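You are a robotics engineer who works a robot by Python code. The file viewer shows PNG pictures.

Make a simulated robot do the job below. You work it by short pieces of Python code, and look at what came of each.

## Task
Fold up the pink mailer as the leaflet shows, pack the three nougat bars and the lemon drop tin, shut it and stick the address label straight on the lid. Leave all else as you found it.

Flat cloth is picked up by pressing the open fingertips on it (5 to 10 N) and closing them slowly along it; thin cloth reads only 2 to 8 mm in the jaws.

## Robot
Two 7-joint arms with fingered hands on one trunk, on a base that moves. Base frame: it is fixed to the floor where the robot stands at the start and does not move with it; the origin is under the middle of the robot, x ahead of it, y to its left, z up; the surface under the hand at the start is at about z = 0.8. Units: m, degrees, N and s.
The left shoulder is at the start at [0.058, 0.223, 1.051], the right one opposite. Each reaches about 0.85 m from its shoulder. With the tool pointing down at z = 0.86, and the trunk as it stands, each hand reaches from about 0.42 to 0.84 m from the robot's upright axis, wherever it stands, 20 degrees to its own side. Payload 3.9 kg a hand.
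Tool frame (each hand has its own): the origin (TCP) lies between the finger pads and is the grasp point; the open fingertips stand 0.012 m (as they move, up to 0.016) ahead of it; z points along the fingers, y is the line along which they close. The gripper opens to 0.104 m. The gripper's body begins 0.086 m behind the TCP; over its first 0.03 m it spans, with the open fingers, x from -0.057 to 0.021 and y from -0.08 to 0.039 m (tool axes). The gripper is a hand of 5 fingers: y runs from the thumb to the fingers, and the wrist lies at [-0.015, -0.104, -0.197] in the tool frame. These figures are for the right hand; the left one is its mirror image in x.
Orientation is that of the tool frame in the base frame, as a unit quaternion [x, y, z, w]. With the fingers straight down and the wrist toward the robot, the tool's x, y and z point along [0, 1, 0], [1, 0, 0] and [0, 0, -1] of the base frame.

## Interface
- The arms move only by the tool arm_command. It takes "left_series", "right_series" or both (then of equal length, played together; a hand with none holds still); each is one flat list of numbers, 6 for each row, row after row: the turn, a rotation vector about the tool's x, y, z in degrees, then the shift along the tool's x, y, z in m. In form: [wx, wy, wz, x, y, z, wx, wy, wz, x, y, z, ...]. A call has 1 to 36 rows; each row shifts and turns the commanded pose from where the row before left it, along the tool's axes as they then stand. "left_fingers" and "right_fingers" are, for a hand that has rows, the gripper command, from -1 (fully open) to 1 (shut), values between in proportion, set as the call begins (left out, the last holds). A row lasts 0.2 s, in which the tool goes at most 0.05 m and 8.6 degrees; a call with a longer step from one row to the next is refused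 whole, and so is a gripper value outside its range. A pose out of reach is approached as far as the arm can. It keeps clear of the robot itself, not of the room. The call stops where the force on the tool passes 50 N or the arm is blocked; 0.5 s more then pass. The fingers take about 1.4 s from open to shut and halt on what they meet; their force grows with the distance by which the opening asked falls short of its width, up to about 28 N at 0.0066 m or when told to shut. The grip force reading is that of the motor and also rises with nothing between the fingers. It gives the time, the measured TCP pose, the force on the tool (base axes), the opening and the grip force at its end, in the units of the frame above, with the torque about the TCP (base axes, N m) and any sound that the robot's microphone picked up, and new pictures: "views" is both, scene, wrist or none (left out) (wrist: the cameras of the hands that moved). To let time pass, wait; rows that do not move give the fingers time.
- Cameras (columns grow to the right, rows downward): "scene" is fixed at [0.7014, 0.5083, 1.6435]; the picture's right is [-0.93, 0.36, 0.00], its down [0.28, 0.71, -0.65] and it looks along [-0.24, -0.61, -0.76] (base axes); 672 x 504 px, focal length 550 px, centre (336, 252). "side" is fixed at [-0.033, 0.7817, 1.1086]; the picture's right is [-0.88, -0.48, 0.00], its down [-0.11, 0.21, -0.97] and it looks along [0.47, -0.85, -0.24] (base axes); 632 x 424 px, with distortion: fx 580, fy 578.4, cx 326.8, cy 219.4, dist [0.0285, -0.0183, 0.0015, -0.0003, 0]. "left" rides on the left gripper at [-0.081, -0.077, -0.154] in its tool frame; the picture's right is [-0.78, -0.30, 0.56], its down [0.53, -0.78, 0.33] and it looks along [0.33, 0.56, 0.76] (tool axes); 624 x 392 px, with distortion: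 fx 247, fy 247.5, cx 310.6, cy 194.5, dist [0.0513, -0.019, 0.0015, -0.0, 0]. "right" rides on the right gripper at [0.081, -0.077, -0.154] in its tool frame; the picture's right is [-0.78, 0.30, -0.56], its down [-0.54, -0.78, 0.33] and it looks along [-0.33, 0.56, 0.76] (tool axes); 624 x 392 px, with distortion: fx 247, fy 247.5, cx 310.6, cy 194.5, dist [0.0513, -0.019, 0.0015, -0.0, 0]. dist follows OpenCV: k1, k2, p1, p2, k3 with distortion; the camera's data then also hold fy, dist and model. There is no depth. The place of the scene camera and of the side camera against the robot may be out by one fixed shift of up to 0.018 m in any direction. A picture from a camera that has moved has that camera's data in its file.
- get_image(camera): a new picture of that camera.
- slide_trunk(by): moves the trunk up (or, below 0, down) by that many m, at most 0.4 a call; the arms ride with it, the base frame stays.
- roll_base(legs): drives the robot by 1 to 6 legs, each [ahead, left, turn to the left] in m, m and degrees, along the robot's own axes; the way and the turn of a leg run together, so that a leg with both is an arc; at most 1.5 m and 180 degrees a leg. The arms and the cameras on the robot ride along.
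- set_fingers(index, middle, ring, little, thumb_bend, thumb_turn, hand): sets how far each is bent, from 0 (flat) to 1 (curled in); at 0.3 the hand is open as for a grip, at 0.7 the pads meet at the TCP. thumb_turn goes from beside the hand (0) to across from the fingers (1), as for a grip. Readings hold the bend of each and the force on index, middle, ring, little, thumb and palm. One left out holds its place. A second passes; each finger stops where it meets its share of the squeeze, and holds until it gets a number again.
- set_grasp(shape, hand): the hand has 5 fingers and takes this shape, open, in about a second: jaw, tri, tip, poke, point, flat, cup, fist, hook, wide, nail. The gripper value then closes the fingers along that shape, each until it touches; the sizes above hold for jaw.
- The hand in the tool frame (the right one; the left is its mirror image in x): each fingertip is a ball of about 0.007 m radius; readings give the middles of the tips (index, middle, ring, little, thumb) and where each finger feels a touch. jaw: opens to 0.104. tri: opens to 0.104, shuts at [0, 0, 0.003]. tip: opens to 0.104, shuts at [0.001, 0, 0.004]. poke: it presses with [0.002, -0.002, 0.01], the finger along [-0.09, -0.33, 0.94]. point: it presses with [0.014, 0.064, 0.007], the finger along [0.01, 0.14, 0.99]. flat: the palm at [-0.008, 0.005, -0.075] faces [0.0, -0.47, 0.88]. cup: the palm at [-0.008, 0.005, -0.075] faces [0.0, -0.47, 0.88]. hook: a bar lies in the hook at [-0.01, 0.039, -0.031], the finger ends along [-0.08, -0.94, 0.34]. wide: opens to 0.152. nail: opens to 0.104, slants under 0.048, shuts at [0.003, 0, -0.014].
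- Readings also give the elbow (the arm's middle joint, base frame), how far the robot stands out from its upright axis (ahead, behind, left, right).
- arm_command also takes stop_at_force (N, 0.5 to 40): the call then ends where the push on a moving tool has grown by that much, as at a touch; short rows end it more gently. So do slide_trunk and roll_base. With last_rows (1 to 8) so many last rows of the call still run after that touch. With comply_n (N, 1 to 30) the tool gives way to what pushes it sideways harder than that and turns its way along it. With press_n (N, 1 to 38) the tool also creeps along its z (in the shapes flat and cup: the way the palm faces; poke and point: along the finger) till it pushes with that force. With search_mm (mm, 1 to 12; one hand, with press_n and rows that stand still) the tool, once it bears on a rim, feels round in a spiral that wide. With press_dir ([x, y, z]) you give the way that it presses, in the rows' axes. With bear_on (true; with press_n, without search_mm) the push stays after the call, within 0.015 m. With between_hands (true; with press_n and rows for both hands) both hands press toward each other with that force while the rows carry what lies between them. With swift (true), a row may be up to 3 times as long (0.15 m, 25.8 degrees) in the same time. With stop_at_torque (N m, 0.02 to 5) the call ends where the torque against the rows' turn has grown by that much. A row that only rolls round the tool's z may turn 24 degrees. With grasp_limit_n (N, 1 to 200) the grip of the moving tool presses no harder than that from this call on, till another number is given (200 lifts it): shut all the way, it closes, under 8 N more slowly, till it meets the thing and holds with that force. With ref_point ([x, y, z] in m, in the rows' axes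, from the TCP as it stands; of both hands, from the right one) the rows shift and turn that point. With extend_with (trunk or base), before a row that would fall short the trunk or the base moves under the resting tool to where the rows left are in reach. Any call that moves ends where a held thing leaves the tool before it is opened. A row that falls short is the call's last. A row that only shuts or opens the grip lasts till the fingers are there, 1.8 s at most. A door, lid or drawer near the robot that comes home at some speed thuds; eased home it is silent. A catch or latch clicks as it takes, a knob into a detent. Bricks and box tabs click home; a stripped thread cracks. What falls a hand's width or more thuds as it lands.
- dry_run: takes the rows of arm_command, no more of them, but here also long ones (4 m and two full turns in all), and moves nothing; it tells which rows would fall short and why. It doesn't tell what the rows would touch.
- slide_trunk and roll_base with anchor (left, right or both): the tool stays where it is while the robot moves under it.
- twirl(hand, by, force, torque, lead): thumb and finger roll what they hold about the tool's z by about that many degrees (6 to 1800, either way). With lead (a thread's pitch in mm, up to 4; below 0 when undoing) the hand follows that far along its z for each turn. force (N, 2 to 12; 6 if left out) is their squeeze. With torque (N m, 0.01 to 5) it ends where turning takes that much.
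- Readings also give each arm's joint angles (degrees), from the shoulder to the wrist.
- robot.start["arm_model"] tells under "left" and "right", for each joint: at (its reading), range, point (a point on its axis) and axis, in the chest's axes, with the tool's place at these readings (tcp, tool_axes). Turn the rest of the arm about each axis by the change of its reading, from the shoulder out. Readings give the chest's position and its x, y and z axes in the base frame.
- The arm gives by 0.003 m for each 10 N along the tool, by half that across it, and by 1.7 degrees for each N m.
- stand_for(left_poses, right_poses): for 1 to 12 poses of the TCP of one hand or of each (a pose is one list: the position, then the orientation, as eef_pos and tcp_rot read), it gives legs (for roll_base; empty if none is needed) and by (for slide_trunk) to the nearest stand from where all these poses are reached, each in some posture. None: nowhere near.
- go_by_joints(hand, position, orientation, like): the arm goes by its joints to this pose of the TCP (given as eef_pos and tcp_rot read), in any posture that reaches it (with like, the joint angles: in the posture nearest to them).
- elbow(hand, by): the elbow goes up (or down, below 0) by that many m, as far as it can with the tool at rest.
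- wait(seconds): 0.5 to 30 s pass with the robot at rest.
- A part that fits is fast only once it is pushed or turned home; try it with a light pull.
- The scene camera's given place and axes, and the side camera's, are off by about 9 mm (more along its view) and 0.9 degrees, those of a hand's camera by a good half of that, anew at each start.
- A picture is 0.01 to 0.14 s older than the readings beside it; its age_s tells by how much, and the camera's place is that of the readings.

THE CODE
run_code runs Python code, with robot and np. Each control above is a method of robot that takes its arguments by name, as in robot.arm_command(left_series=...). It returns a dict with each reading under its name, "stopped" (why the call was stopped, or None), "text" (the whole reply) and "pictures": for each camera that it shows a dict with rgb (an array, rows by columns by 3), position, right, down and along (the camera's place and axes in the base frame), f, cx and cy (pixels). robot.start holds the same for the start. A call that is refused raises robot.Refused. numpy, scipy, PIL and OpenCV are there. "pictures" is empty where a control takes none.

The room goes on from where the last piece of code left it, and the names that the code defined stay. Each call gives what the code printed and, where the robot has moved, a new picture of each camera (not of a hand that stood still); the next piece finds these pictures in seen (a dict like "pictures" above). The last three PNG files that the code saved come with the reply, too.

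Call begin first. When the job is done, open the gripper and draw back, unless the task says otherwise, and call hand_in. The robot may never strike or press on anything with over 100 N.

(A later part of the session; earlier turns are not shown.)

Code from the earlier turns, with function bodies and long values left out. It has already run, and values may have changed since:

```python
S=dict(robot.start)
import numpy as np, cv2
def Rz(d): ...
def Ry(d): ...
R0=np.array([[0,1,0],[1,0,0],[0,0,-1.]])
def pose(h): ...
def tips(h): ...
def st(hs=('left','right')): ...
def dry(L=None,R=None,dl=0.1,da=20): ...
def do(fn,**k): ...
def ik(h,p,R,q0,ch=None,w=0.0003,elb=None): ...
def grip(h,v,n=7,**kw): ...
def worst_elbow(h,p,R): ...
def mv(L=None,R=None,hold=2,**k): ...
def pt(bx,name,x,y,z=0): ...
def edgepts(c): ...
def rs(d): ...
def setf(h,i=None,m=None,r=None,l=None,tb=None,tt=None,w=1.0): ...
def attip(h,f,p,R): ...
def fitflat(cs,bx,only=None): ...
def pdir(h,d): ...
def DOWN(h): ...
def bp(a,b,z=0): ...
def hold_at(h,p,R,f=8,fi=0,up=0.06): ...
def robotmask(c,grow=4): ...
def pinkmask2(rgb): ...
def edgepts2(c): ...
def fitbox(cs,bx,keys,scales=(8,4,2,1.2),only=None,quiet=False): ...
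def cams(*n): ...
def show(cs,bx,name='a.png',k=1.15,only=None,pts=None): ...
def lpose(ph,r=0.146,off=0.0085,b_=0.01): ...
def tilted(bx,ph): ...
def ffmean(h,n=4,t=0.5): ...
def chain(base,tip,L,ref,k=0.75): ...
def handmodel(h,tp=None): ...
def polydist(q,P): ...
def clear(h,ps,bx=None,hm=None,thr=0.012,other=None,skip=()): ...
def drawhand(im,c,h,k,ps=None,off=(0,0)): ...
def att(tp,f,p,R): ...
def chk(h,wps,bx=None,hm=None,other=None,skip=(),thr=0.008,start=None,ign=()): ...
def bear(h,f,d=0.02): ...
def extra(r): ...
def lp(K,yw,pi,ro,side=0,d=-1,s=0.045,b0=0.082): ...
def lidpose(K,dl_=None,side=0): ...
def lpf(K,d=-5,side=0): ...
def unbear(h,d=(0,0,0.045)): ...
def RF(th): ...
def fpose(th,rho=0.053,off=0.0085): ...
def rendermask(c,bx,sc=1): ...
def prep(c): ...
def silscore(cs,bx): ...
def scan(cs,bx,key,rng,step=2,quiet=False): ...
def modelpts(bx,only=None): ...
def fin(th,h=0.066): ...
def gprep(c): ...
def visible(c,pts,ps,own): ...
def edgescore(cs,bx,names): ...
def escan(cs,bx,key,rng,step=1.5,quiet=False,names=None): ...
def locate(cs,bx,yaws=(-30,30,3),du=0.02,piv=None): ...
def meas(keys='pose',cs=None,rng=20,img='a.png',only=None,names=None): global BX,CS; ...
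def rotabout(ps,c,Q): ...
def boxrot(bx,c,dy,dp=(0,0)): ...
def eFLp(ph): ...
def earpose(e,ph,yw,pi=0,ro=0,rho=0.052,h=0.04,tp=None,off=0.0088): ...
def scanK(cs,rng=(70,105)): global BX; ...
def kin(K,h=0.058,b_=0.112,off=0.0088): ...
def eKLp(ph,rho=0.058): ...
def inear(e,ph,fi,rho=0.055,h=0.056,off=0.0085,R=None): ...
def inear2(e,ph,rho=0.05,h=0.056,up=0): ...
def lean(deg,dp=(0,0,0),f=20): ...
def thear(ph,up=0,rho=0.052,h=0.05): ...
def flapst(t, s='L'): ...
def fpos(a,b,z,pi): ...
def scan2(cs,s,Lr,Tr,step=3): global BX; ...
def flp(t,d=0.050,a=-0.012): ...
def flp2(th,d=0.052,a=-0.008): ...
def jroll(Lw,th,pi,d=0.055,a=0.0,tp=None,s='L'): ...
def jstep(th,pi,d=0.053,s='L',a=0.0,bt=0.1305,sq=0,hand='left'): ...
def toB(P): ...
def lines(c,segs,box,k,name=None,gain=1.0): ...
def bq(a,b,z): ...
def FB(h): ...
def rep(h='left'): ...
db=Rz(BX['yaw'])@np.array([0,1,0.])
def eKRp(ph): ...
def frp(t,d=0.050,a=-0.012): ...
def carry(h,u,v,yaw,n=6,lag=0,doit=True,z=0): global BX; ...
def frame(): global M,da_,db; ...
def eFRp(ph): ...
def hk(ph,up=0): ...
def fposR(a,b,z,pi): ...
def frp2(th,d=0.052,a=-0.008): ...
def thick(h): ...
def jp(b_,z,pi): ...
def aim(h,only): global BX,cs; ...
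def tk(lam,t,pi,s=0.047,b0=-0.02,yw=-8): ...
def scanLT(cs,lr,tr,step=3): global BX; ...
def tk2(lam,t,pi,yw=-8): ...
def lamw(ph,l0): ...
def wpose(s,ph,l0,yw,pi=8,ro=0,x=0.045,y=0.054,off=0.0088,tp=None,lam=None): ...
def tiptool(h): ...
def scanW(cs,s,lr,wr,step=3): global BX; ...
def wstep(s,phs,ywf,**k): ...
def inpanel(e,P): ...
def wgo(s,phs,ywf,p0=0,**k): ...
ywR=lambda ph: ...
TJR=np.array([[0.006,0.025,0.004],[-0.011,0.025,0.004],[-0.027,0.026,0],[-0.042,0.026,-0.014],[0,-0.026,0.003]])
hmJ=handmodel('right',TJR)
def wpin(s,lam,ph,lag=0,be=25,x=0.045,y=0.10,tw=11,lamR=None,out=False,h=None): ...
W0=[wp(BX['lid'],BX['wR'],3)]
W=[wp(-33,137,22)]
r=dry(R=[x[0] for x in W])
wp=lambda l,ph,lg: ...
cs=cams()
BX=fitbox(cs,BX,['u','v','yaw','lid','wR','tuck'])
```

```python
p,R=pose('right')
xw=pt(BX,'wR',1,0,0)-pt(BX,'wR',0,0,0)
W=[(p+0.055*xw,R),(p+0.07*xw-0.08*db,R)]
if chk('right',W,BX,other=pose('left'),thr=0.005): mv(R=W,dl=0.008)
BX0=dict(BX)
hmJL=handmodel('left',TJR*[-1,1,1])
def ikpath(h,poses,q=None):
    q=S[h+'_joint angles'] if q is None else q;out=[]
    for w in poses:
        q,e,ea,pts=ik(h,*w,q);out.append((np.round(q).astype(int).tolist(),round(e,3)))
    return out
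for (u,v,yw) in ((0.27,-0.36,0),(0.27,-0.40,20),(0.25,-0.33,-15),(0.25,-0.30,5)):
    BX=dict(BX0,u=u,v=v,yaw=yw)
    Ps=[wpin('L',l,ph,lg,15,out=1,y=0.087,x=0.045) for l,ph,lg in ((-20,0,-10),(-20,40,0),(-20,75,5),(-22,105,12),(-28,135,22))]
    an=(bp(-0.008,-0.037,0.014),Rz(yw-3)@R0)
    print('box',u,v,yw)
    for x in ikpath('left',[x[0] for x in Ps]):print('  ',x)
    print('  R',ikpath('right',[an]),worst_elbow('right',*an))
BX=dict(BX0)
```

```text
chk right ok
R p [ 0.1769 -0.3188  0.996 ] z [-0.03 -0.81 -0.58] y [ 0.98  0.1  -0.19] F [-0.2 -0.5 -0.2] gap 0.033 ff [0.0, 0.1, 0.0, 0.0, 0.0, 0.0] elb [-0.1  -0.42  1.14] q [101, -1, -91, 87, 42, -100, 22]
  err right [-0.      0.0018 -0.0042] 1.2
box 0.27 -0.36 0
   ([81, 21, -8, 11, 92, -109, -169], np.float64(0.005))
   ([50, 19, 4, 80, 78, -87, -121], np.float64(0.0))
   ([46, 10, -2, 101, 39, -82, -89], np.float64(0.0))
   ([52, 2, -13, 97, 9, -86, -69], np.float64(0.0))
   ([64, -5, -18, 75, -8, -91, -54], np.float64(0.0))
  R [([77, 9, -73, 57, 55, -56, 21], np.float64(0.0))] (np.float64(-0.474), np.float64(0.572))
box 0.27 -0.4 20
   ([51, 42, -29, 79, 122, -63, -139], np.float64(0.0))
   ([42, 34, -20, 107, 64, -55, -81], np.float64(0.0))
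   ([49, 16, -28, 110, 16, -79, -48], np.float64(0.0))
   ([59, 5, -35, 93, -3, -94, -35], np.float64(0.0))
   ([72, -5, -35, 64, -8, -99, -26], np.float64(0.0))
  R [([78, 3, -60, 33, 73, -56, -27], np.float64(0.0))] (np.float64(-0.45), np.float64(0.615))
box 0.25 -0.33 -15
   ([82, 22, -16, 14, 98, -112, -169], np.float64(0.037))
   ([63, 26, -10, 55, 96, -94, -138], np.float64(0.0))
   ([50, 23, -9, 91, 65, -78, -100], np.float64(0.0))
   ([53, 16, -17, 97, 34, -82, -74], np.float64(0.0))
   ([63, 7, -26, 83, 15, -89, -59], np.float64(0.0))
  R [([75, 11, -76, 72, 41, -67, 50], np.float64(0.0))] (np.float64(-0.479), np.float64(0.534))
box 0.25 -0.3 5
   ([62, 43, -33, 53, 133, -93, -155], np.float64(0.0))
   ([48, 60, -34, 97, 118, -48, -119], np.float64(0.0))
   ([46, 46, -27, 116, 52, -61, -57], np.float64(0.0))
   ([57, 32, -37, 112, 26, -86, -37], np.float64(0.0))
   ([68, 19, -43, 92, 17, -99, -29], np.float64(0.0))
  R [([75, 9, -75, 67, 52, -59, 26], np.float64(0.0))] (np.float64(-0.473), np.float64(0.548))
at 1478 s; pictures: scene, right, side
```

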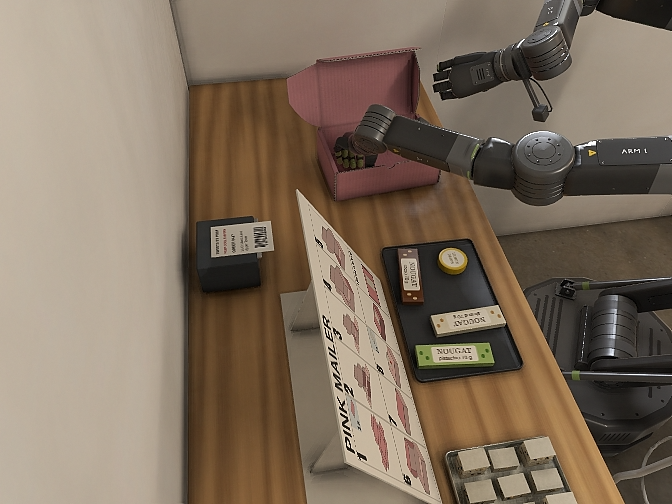

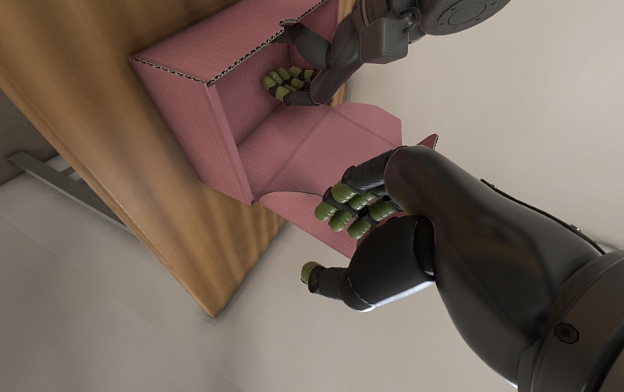

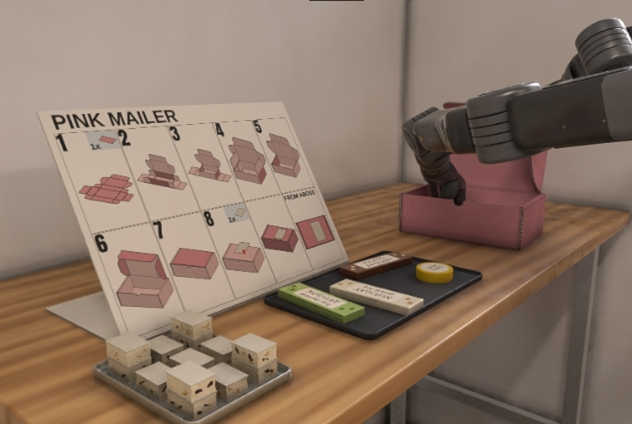

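```python
BX=dict(BX0,u=0.26,v=-0.375,yaw=15)
Ps=[wpin('L',l,ph,lg,15,out=1,y=0.087,x=0.045) for l,ph,lg in ((-20,0,-10),(-20,40,0),(-20,75,5),(-22,105,12),(-28,135,22))]
an=(bp(-0.008,-0.03,0.014),Rz(BX['yaw']-3)@R0);g=Ps[0][0];pre=(g[0]-0.05*g[1][:,2],g[1])
chk('left',[x[0] for x in Ps],[x[1] for x in Ps],hm=hmJL,other=an,start=pre,skip=('wL',),thr=0.03)
print(ikpath('left',[pre]+[x[0] for x in Ps]));print(clear('right',an,BX,hm=hmJ,thr=0.02),ikpath('right',[an]))
BX=dict(BX0)
park=(np.array([0.05,-0.50,0.93]),Rz(-5)@R0)
print(worst_elbow('right',*park));ok=chk('right',[park],BX,other=pose('left'),thr=0.02);r=dry(R=[park])
if ok and 'fall short' not in r['text']: mv(R=[park],dl=0.02,da=6)
```

```text
wp 2 ik 0.0 elb  [(24, 'littleD', 'tuck'), (24, 'littleM', 'tuck'), (30, 'littleP', 'tuck')]
 wp 3 ik 0.0 elb  [(19, 'littleM', 'tuck'), (19, 'littleP', 'tuck'), (22, 'littleD', 'tuck')]
 wp 4 ik 0.0 elb  [(8, 'littleP', 'tuck'), (10, 'ringD', 'lid'), (11, 'middleD', 'lid'), (11, 'palm', 'tuck'), (14, 'camera', 'otherhand')]
chk left see above
[([47, 48, -22, 80, 128, -74, -141], np.float64(0.0)), ([52, 41, -26, 73, 124, -73, -143], np.float64(0.0)), ([42, 41, -21, 105, 78, -52, -90], np.float64(0.0)), ([48, 23, -27, 113, 26, -76, -51], np.float64(0.0)), ([58, 11, -35, 100, 5, -93, -37], np.float64(0.0)), ([69, 1, -37, 74, -2, -101, -29], np.float64(0.0))]
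[(2, 'indexD', 'base'), (2, 'middleD', 'base'), (2, 'thumbD', 'base'), (3, 'indexD', 'table'), (3, 'middleD', 'table'), (3, 'thumbD', 'table'), (6, 'ringD', 'base')] [([76, 9, -67, 51, 66, -55, -6], np.float64(0.0))]
(np.float64(-0.599), np.float64(0.408))
chk right ok
every row is in reach
right fingertips at the last pose, as now bent (base frame): [[-0.019, -0.502, 0.927], [-0.025, -0.518, 0.927], [-0.028, -0.534, 0.931], [-0.03, -0.549, 0.943], [-0.068, -0.494, 0.928]]
R p [ 0.0493 -0.5004  0.9302] z [-0.   -0.01 -1.  ] y [ 1.   -0.09 -0.  ] F [-0.5  0.3  0.7] gap 0.033 ff [0.1, 0.1, 0.0, 0.0, 0.0, 0.1] elb [-0.34 -0.59  1.06] q [80, 52, -66, 107, 67, -71, 28]
at 1481 s; pictures: scene, right, side
```

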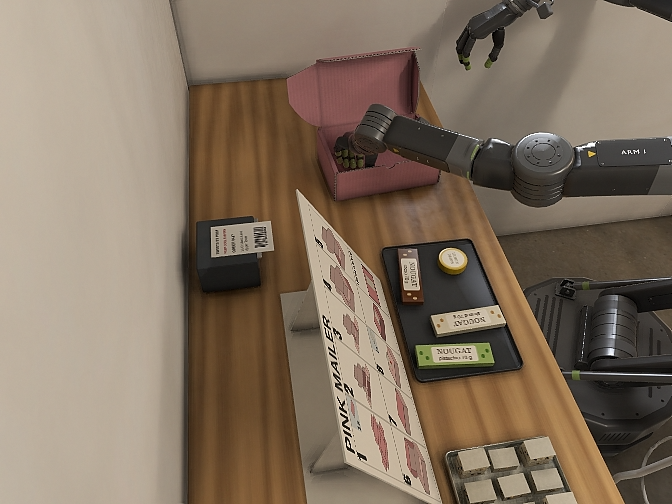

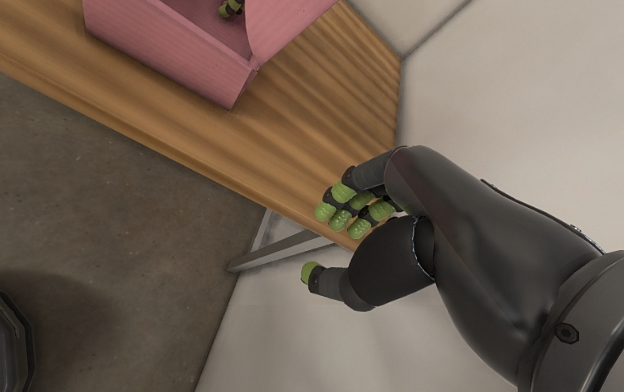

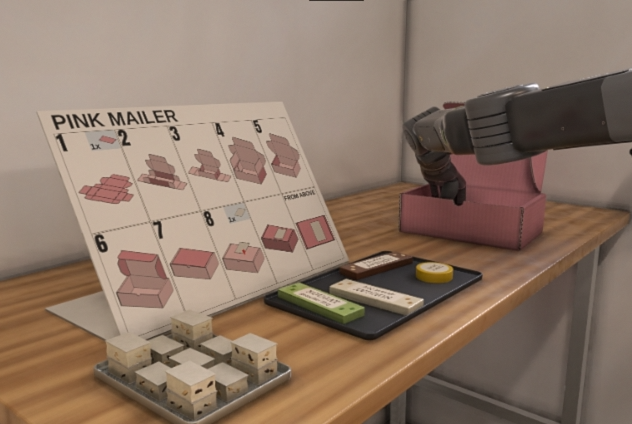

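```python
Rf=Rz(BX['yaw']-11)@R0
p,R=pose('left')
W=[(p+[0,0,0.045],R),(bp(-0.012,0.037,0.112),R),(bp(-0.0765,0.037,0.112),Rf)]
if chk('left',W,BX,other=pose('right'),thr=0.004,skip=('base',),start=(p+[0,0,0.01],R)):
    mv(L=W,dl=0.01)
    cs=cams();BX=fitbox(cs,BX,['u','v','yaw','lid','wR','tuck']);frame()
    Rf=Rz(BX['yaw']-11)@R0
    mv(L=[(bp(-0.0765,0.037,0.105),Rf),(bp(-0.0765,0.037,0.05),Rf)],dl=0.01,stop_at_force=6)
    grip('left',1,n=7)
    print(carry('left',0.305,-0.335,-35,z=0.001))
```

```text
chk left ok
L p [ 0.3665 -0.2253  0.9054] z [-0.    0.01 -1.  ] y [-0.12 -0.99 -0.01] F [-0.2  0.4  0.6] gap 0.0438 ff [0.0, 0.0, 0.0, 0.1, 0.1, 0.0] elb [0.16 0.07 1.09] q [89, 28, -74, 43, 106, -73, -56]
  err left [-0.0019  0.0023 -0.0081] 0.8
fit {'u': 0.3379, 'v': -0.3072, 'yaw': -84.4, 'lid': -20.9, 'wR': 101.5, 'tuck': 82.2} inl [422, 233, 1290, 228] / [594, 233, 1367, 840] med 0.47
L p [ 0.3687 -0.2301  0.8501] z [ 0.  0. -1.] y [-0.1 -1.  -0. ] F [ 0.1  0.2 -0.3] gap 0.0438 ff [0.1, 0.0, 0.0, 0.0, 0.0, 0.0] elb [0.16 0.07 1.05] q [84, 27, -73, 42, 105, -68, -58]
  err left [ 0.0014 -0.0026 -0.0014] 0.1
chk left ok
every row is in reach
left fingertips at the last pose, as now bent (base frame): [[0.211, -0.311, 0.847], [0.226, -0.3, 0.848], [0.238, -0.29, 0.85], [0.251, -0.283, 0.863], [0.208, -0.298, 0.849]]
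L p [ 0.2672 -0.2612  0.8503] z [ 0.01 -0.   -1.  ] y [ 0.7  -0.72  0.01] F [1.5 0.5 0.4] gap 0.0 ff [16.4, 7.3, 3.3, 0.0, 27.1, 0.1] elb [0.16 0.13 1.07] q [87, 38, -89, 93, 56, -59, 49]
fit {'u': 0.3046, 'v': -0.3372, 'yaw': -36.0} inl [357, 491, 1005, 258] / [531, 491, 1195, 929] med 0.46
fit {'u': 0.304, 'v': -0.3369, 'yaw': -36.2, 'K': 86.6, 'lid': -12.2, 'F': 90.8} inl [357, 491, 987, 257] / [531, 491, 1195, 929] med 0.37
True
at 1496 s; pictures: scene, left, side, a.png
```

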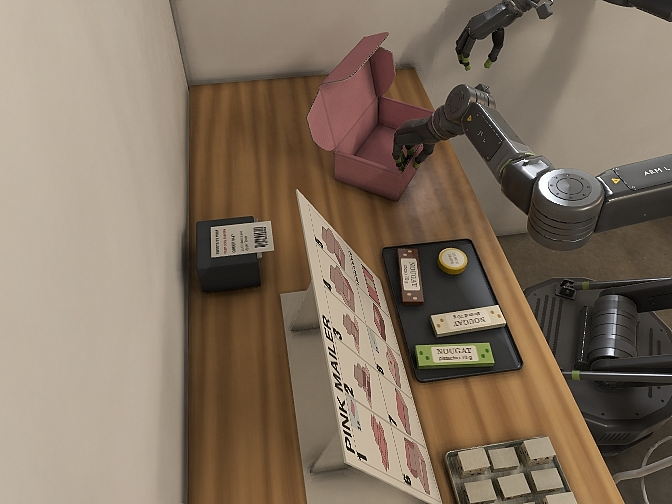

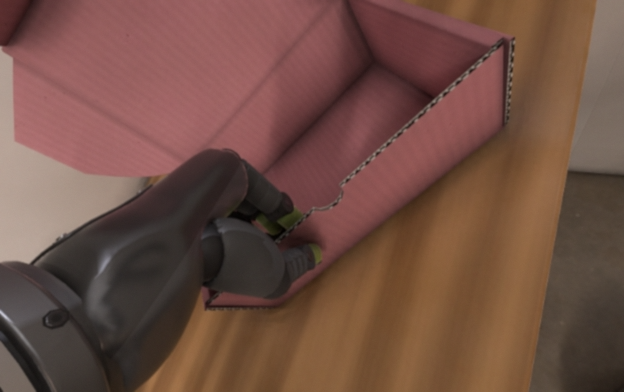

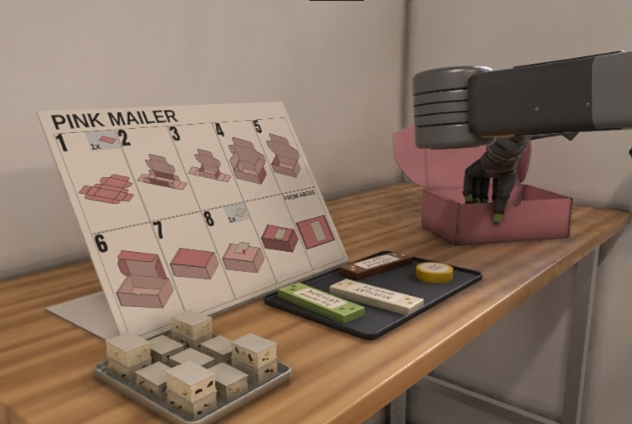

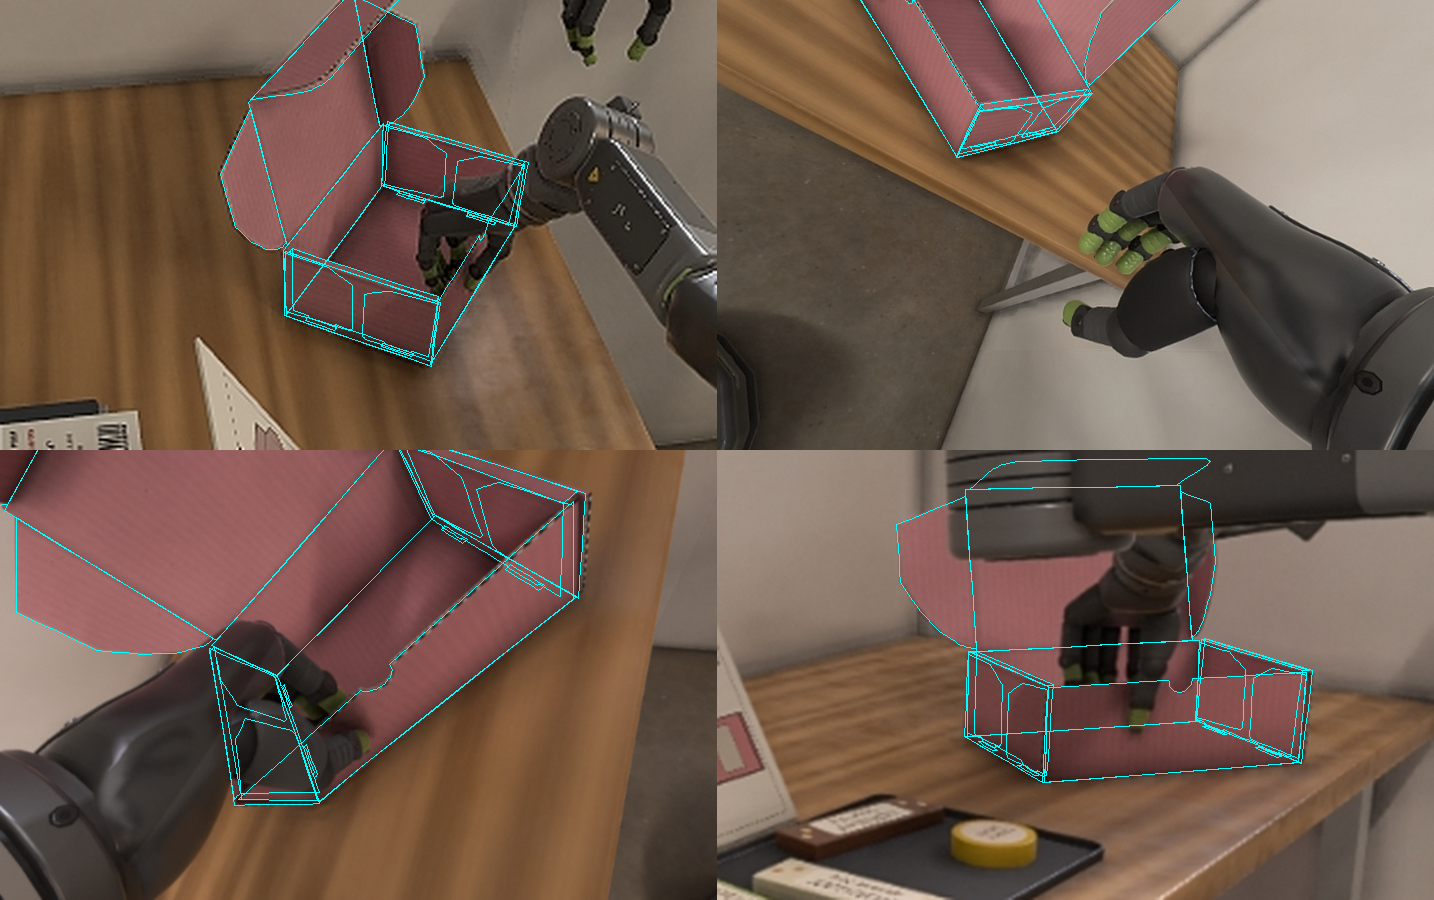

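```python
print(carry('left',0.262,-0.372,15,z=0.0));st()
```

```text
chk left ok
every row is in reach
left fingertips at the last pose, as now bent (base frame): [[0.114, -0.386, 0.847], [0.114, -0.368, 0.848], [0.113, -0.353, 0.851], [0.117, -0.337, 0.863], [0.103, -0.379, 0.849]]
L p [ 0.178  -0.3542  0.8491] z [ 0.    0.01 -1.  ] y [1.   0.09 0.  ] F [-0.2  0.5  0.5] gap 0.0 ff [16.7, 7.0, 3.3, 0.0, 27.4, 0.0] elb [ 0.12 -0.05  1.06] q [86, 6, -88, 78, 45, -100, 105]
  err left [-0.0019 -0.0009 -0.0012] 0.7
fit {'u': 0.2608, 'v': -0.3729, 'yaw': 15.3} inl [425, 411, 1026, 283] / [626, 454, 1424, 896] med 0.48
fit {'u': 0.2613, 'v': -0.3732, 'yaw': 14.8, 'K': 87.6, 'lid': -12.0, 'F': 91.1} inl [425, 409, 1017, 282] / [626, 454, 1424, 896] med 0.41
True
L p [ 0.178  -0.3542  0.8491] z [ 0.    0.01 -1.  ] y [1.   0.09 0.  ] F [-0.2  0.5  0.5] gap 0.0 ff [16.7, 7.0, 3.3, 0.0, 27.4, 0.0] elb [ 0.12 -0.05  1.06] q [86, 6, -88, 78, 45, -100, 105]
R p [ 0.0492 -0.501   0.9308] z [-0.   -0.01 -1.  ] y [ 1.   -0.08 -0.  ] F [0.3 0.1 0.4] gap 0.033 ff [0.0, 0.1, 0.1, 0.1, 0.0, 0.0] elb [-0.34 -0.6   1.06] q [80, 52, -66, 108, 67, -71, 28]
at 1500 s; pictures: scene, left, side, a.png
```

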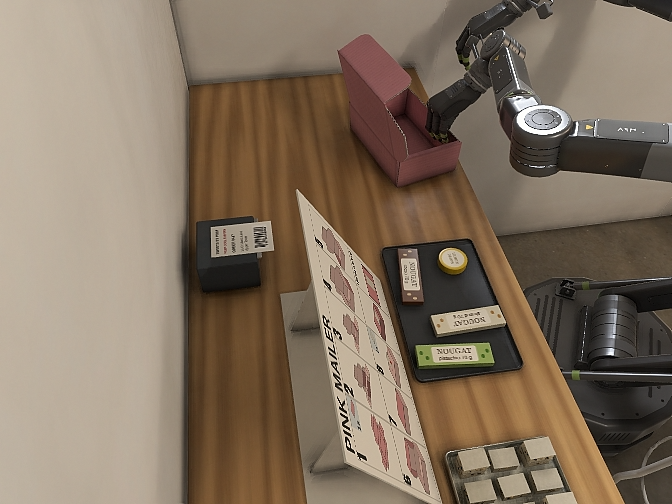

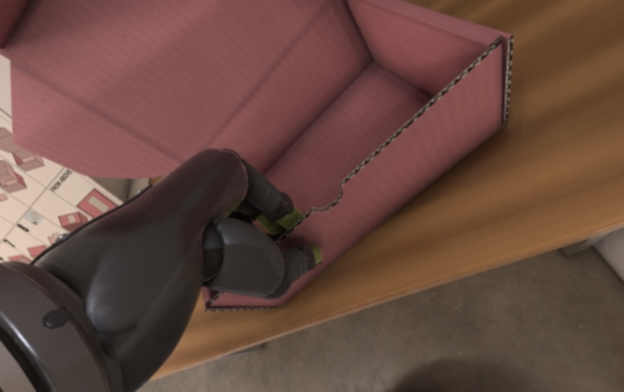

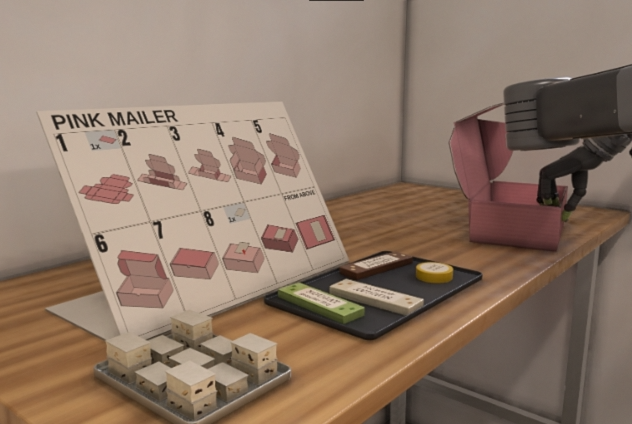

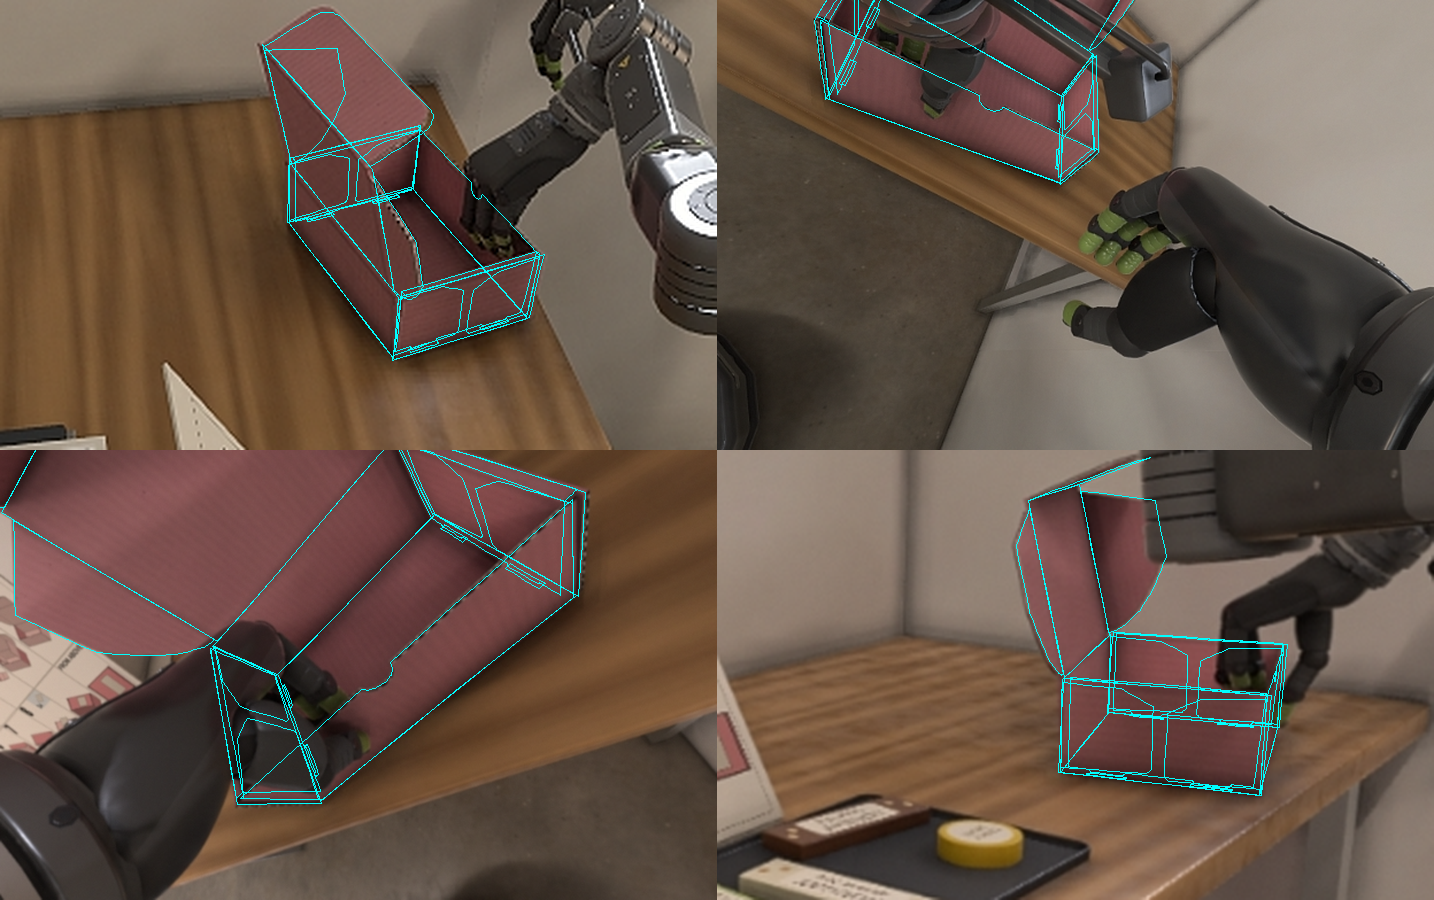

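```python
grip('left',0.85,n=3);grip('left',0.1,n=4)
cs=cams();BX=fitbox(cs,BX,['u','v','yaw','K','lid','wR','tuck']);frame()
p,R=pose('left')
g=wpin('L',BX['lid'],0,-10,15,out=1,y=0.088,x=0.045)[0];pre=(g[0]-0.06*g[1][:,2],g[1])
W=[(p+[0,0,0.075],R),(np.array([0.19,-0.19,0.96]),Rz(-50)@Ry(-10)@R0),(np.array([0.25,-0.135,0.97]),Rz(-110)@Ry(-15)@R0),pre]
print(pre)
ok=chk('left',W,BX,other=pose('right'),thr=0.006);r=dry(L=W);print(ikpath('left',W))
if ok and 'fall short' not in r['text']:
    mv(L=W[:1],dl=0.012,quiet=True);mv(L=W[1:],dl=0.02,da=6)
    Rf=Rz(BX['yaw']-3)@R0
    W=[(bp(-0.10,-0.05,0.135),Rf),(bp(-0.014,-0.03,0.115),Rf),(bp(-0.01,-0.03,0.035),Rf)]
    ok=chk('right',W,BX,other=pose('left'),thr=0.006);r=dry(R=W+[(bp(-0.01,-0.03,0.0),Rf)])
```

```text
fit {'u': 0.2614, 'v': -0.3729, 'yaw': 14.3, 'K': 89.2, 'lid': -14.8, 'wR': 106.2, 'tuck': 78.8} inl [393, 426, 959, 314] / [572, 473, 1362, 953] med 0.46
(array([ 0.30170382, -0.14031132,  0.98379961]), array([[ 0.18266931, -0.92835746,  0.3237041 ],
       [-0.24588675, -0.36191839, -0.89919675],
       [ 0.95193048,  0.0846611 , -0.29438218]]))
chk left ok
every row is in reach
left fingertips at the last pose, as now bent (base frame): [[0.241, -0.2, 0.981], [0.244, -0.204, 0.997], [0.245, -0.205, 1.014], [0.243, -0.198, 1.031], [0.302, -0.188, 0.982]]
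[([92, 5, -84, 79, 49, -106, 102], np.float64(0.0)), ([90, 55, -79, 124, 54, -68, 55], np.float64(0.0)), ([68, 52, -44, 86, 112, -80, -51], np.float64(0.0)), ([44, 45, -13, 82, 121, -80, -139], np.float64(0.0))]
L p [ 0.3022 -0.1385  0.9812] z [ 0.33 -0.9  -0.29] y [-0.93 -0.37  0.08] F [-0.   0.1 -0.4] gap 0.0471 ff [0.0, 0.0, 0.1, 0.1, 0.0, 0.0] elb [0.11 0.27 1.  ] q [54, 58, -40, 82, 142, -67, -150]
  err left [ 0.0005  0.0018 -0.0026] 0.3
chk right ok
every row is in reach
right fingertips at the last pose, as now bent (base frame): [[0.204, -0.44, 0.799], [0.203, -0.457, 0.799], [0.204, -0.474, 0.803], [0.206, -0.489, 0.815], [0.155, -0.447, 0.8]]
at 1514 s; pictures: scene, left, side
```

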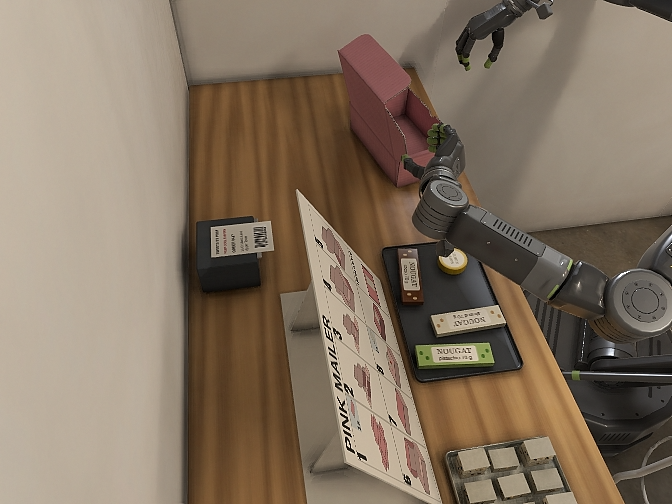

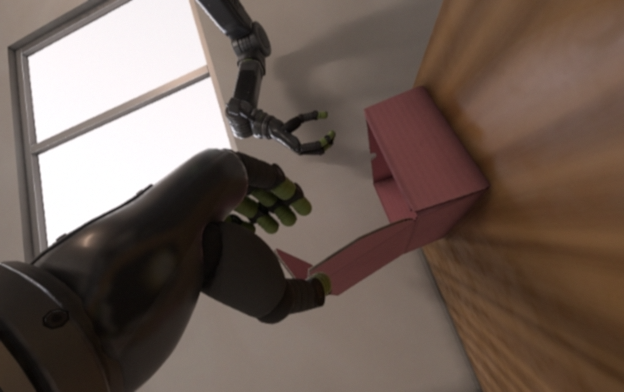

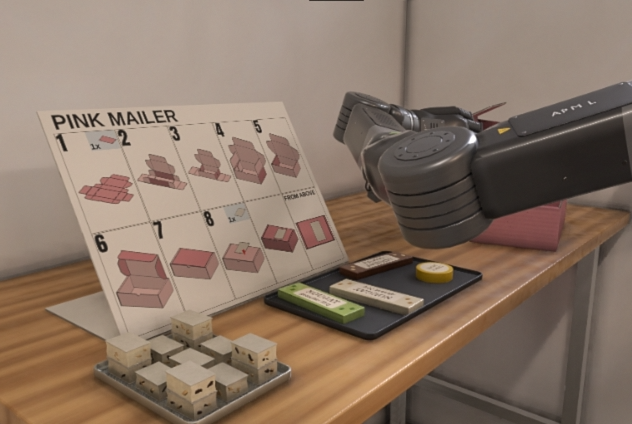

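```python
grip('right',0.15,n=2)
mv(R=W,dl=0.012,stop_at_force=8) if False else mv(R=W,dl=0.012)
bear('right',16,d=0.04)
cs=cams();BX=fitbox(cs,BX,['u','v','yaw','lid','wL']);frame()
g=wpin('L',BX['lid'],BX['wL'],-8,15,out=1,y=0.088,x=0.045)[0];pre=(g[0]-0.05*g[1][:,2],g[1])
if chk('left',[pre,g],BX,other=pose('right'),thr=0.006):
    mv(L=[pre,g],dl=0.006,stop_at_force=5)
    cs=cams();BX=fitbox(cs,BX,['u','v','yaw','lid','wL']);frame();show(cs,BX,'a.png');print([inpanel('wL',t).tolist() for t in tips('left')]);st()
```

```text
R p [ 0.2602 -0.4049  0.8353] z [-0.01 -0.   -1.  ] y [ 0.98  0.19 -0.01] F [ 0.4 -0.9  0.2] gap 0.0421 ff [0.0, 0.0, 0.0, 0.0, 0.0, 0.0] elb [-0.14 -0.47  1.02] q [79, 10, -70, 54, 68, -57, -2]
STOPPED stopped in row 17 (right hand): the force on the tool changed by as much as was asked; the commanded pose now lies on the row's line, as far along as the tool got
R p [ 0.2609 -0.4043  0.8141] z [ 0.  0. -1.] y [0.98 0.19 0.  ] F [-0.7 -1.7 16.6] gap 0.0451 ff [6.0, 1.0, 0.1, 0.1, 9.3, 0.0] elb [-0.14 -0.46  1.02] q [78, 10, -72, 52, 69, -54, -4]
fit {'u': 0.2612, 'v': -0.3718, 'yaw': 14.4, 'lid': -15.0, 'wL': -1.4} inl [285, 1062, 463, 78] / [464, 1482, 465, 856] med 0.56
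chk left ok
L p [ 0.3213 -0.193   0.9645] z [ 0.28 -0.92 -0.28] y [-0.95 -0.31  0.09] F [0.6 0.2 1. ] gap 0.0471 ff [0.0, 0.1, 0.0, 0.0, 0.1, 0.0] elb [0.12 0.19 0.98] q [59, 44, -37, 68, 133, -74, -151]
fit {'u': 0.2606, 'v': -0.3713, 'yaw': 14.3, 'lid': -15.0, 'wL': -0.8} inl [286, 1062, 454, 89] / [456, 1428, 541, 753] med 0.6
[[0.0429, -0.0751, 0.0288], [0.0375, -0.0913, 0.03], [0.0365, -0.108, 0.0344], [0.0444, -0.1241, 0.041], [0.0478, -0.093, -0.0303]]
L p [ 0.3213 -0.193   0.9645] z [ 0.28 -0.92 -0.28] y [-0.95 -0.31  0.09] F [0.6 0.2 1. ] gap 0.0471 ff [0.0, 0.1, 0.0, 0.0, 0.1, 0.0] elb [0.12 0.19 0.98] q [59, 44, -37, 68, 133, -74, -151]
R p [ 0.2606 -0.4047  0.8143] z [ 0.  0. -1.] y [0.98 0.2  0.  ] F [-1.8 -2.  16.9] gap 0.0445 ff [5.8, 0.5, 0.1, 0.1, 10.4, 0.1] elb [-0.14 -0.46  1.01] q [78, 10, -72, 52, 69, -54, -4]
at 1531 s; pictures: scene, right, left, side, a.png
```

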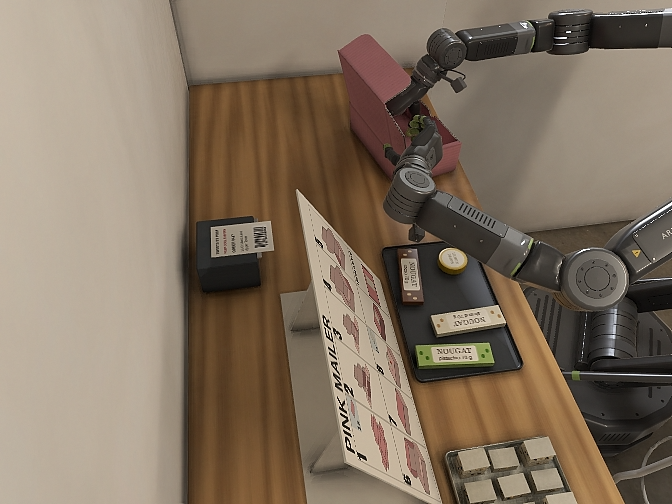

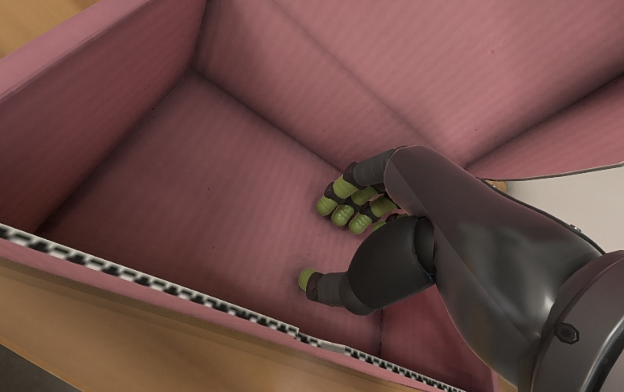

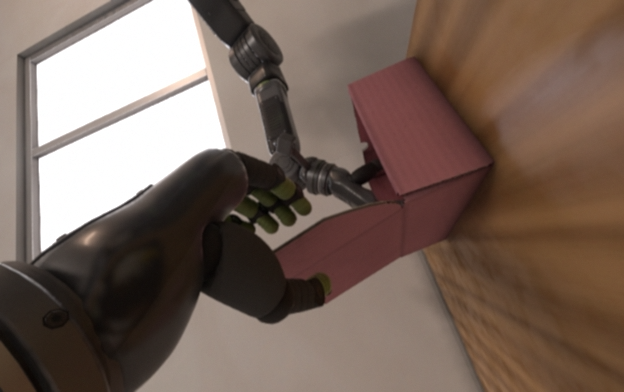

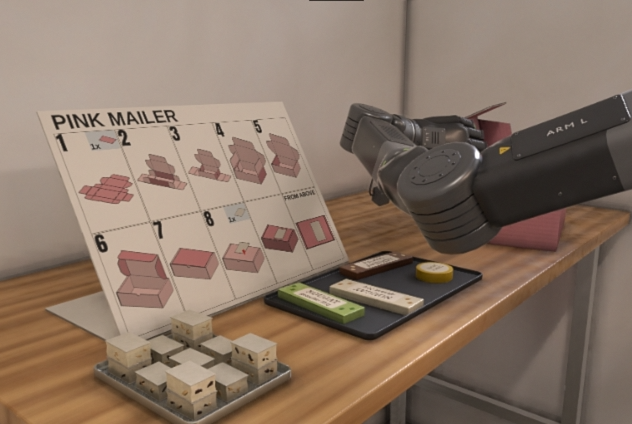

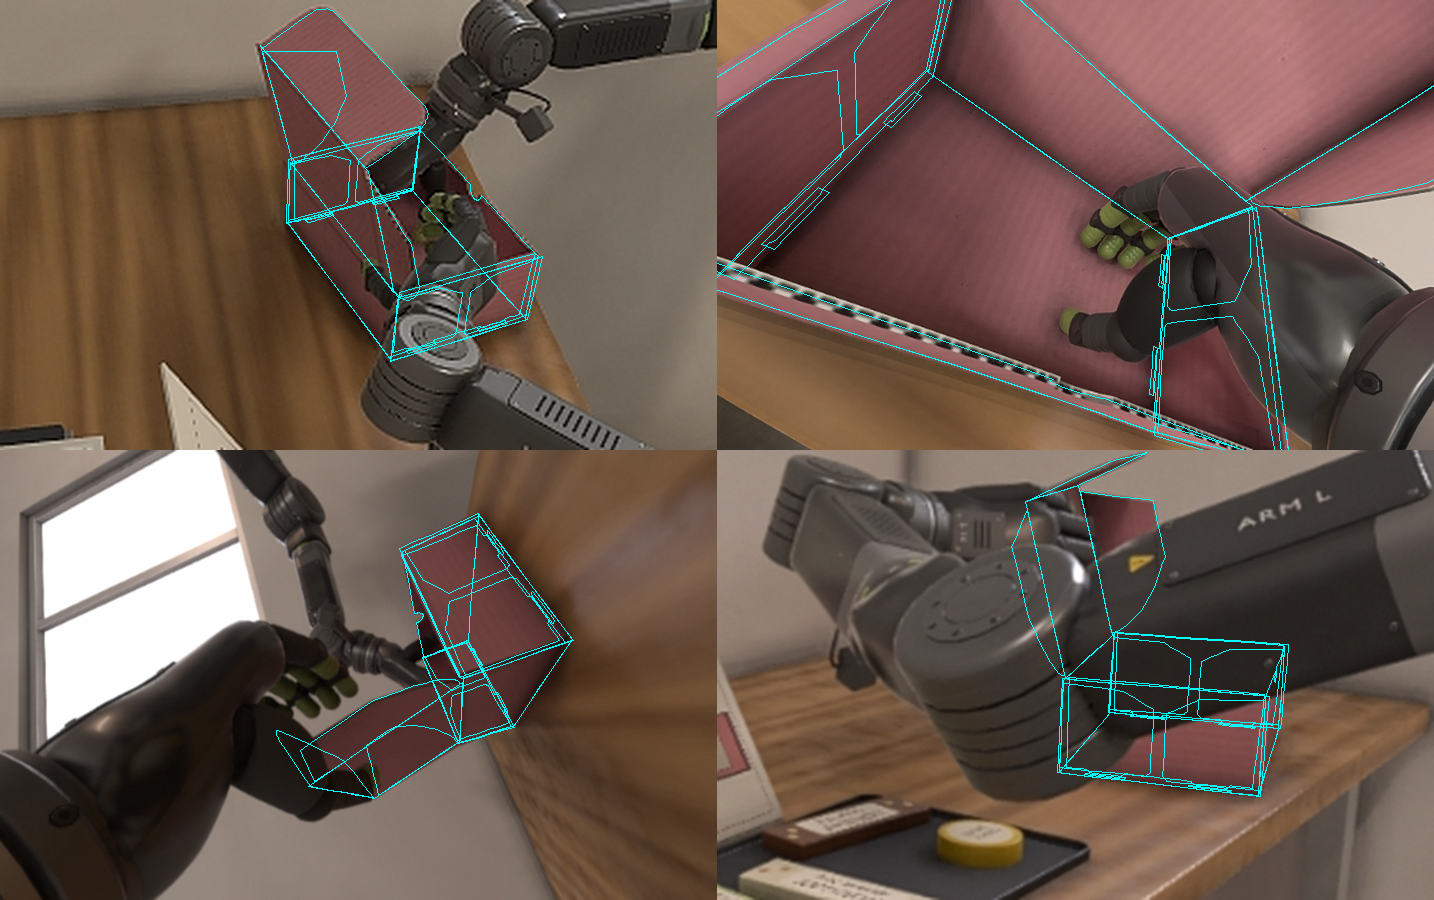

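```python
do('elbow',hand='left',by=0.04)
grip('left',1,n=7,grasp_limit_n=200)
wp=lambda l,ph,lg:wpin('L',l,ph,lg,15,out=1,y=0.0875,x=0.0445)
W=[wp(*x) for x in ((-15,18,-10),(-16,42,-5),(-18,70,0))]
ok=chk('left',[x[0] for x in W],[x[1] for x in W],other=pose('right'),skip=('wL',),thr=0.008);r=dry(L=[x[0] for x in W])
if ok and 'fall short' not in r['text']:
    mv(L=[x[0] for x in W],dl=0.004,da=3,stop_at_force=14)
    BX.update(lid=-17,wL=68)
    cs=cams();scanW(cs,'L',(-28,-6),(48,84));BX=fitbox(cs,BX,['u','v','yaw','lid','wL']);frame();show(cs,BX,'a.png');print([inpanel('wL',t).tolist() for t in tips('left')]);st()
```

```text
chk left ok
every row is in reach
left fingertips at the last pose, as now bent (base frame): [[0.244, -0.286, 0.972], [0.254, -0.287, 0.989], [0.259, -0.288, 1.003], [0.255, -0.291, 1.021], [0.251, -0.275, 0.977]]
L p [ 0.2929 -0.2333  0.9773] z [ 0.84 -0.13 -0.53] y [-0.18 -0.98 -0.05] F [-0.3  0.9 -3.6] gap 0.0002 ff [16.4, 8.5, 2.0, 0.0, 28.0, 0.0] elb [0.15 0.19 1.06] q [80, 48, -72, 113, 36, -54, -18]
lid,wing [ 42.2 -20.   66. ]
fit {'u': 0.2606, 'v': -0.3721, 'yaw': 14.1, 'lid': -19.3, 'wL': 65.6} inl [288, 1230, 889, 242] / [462, 1683, 1001, 838] med 0.66
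[[0.0452, -0.0787, 0.0057], [0.0421, -0.0947, 0.0059], [0.0415, -0.1127, 0.0083], [0.0496, -0.1289, 0.0148], [0.0458, -0.086, -0.0053]]
L p [ 0.2929 -0.2333  0.9773] z [ 0.84 -0.13 -0.53] y [-0.18 -0.98 -0.05] F [-0.3  0.9 -3.6] gap 0.0002 ff [16.4, 8.5, 2.0, 0.0, 28.0, 0.0] elb [0.15 0.19 1.06] q [80, 48, -72, 113, 36, -54, -18]
R p [ 0.2628 -0.4039  0.8154] z [ 0. -0. -1.] y [0.98 0.19 0.  ] F [ 3.2  0.2 15.7] gap 0.0442 ff [0.0, 3.8, 0.0, 0.1, 12.1, 0.0] elb [-0.14 -0.46  1.02] q [78, 9, -72, 52, 69, -54, -3]
at 1541 s; pictures: scene, left, side, a.png
```

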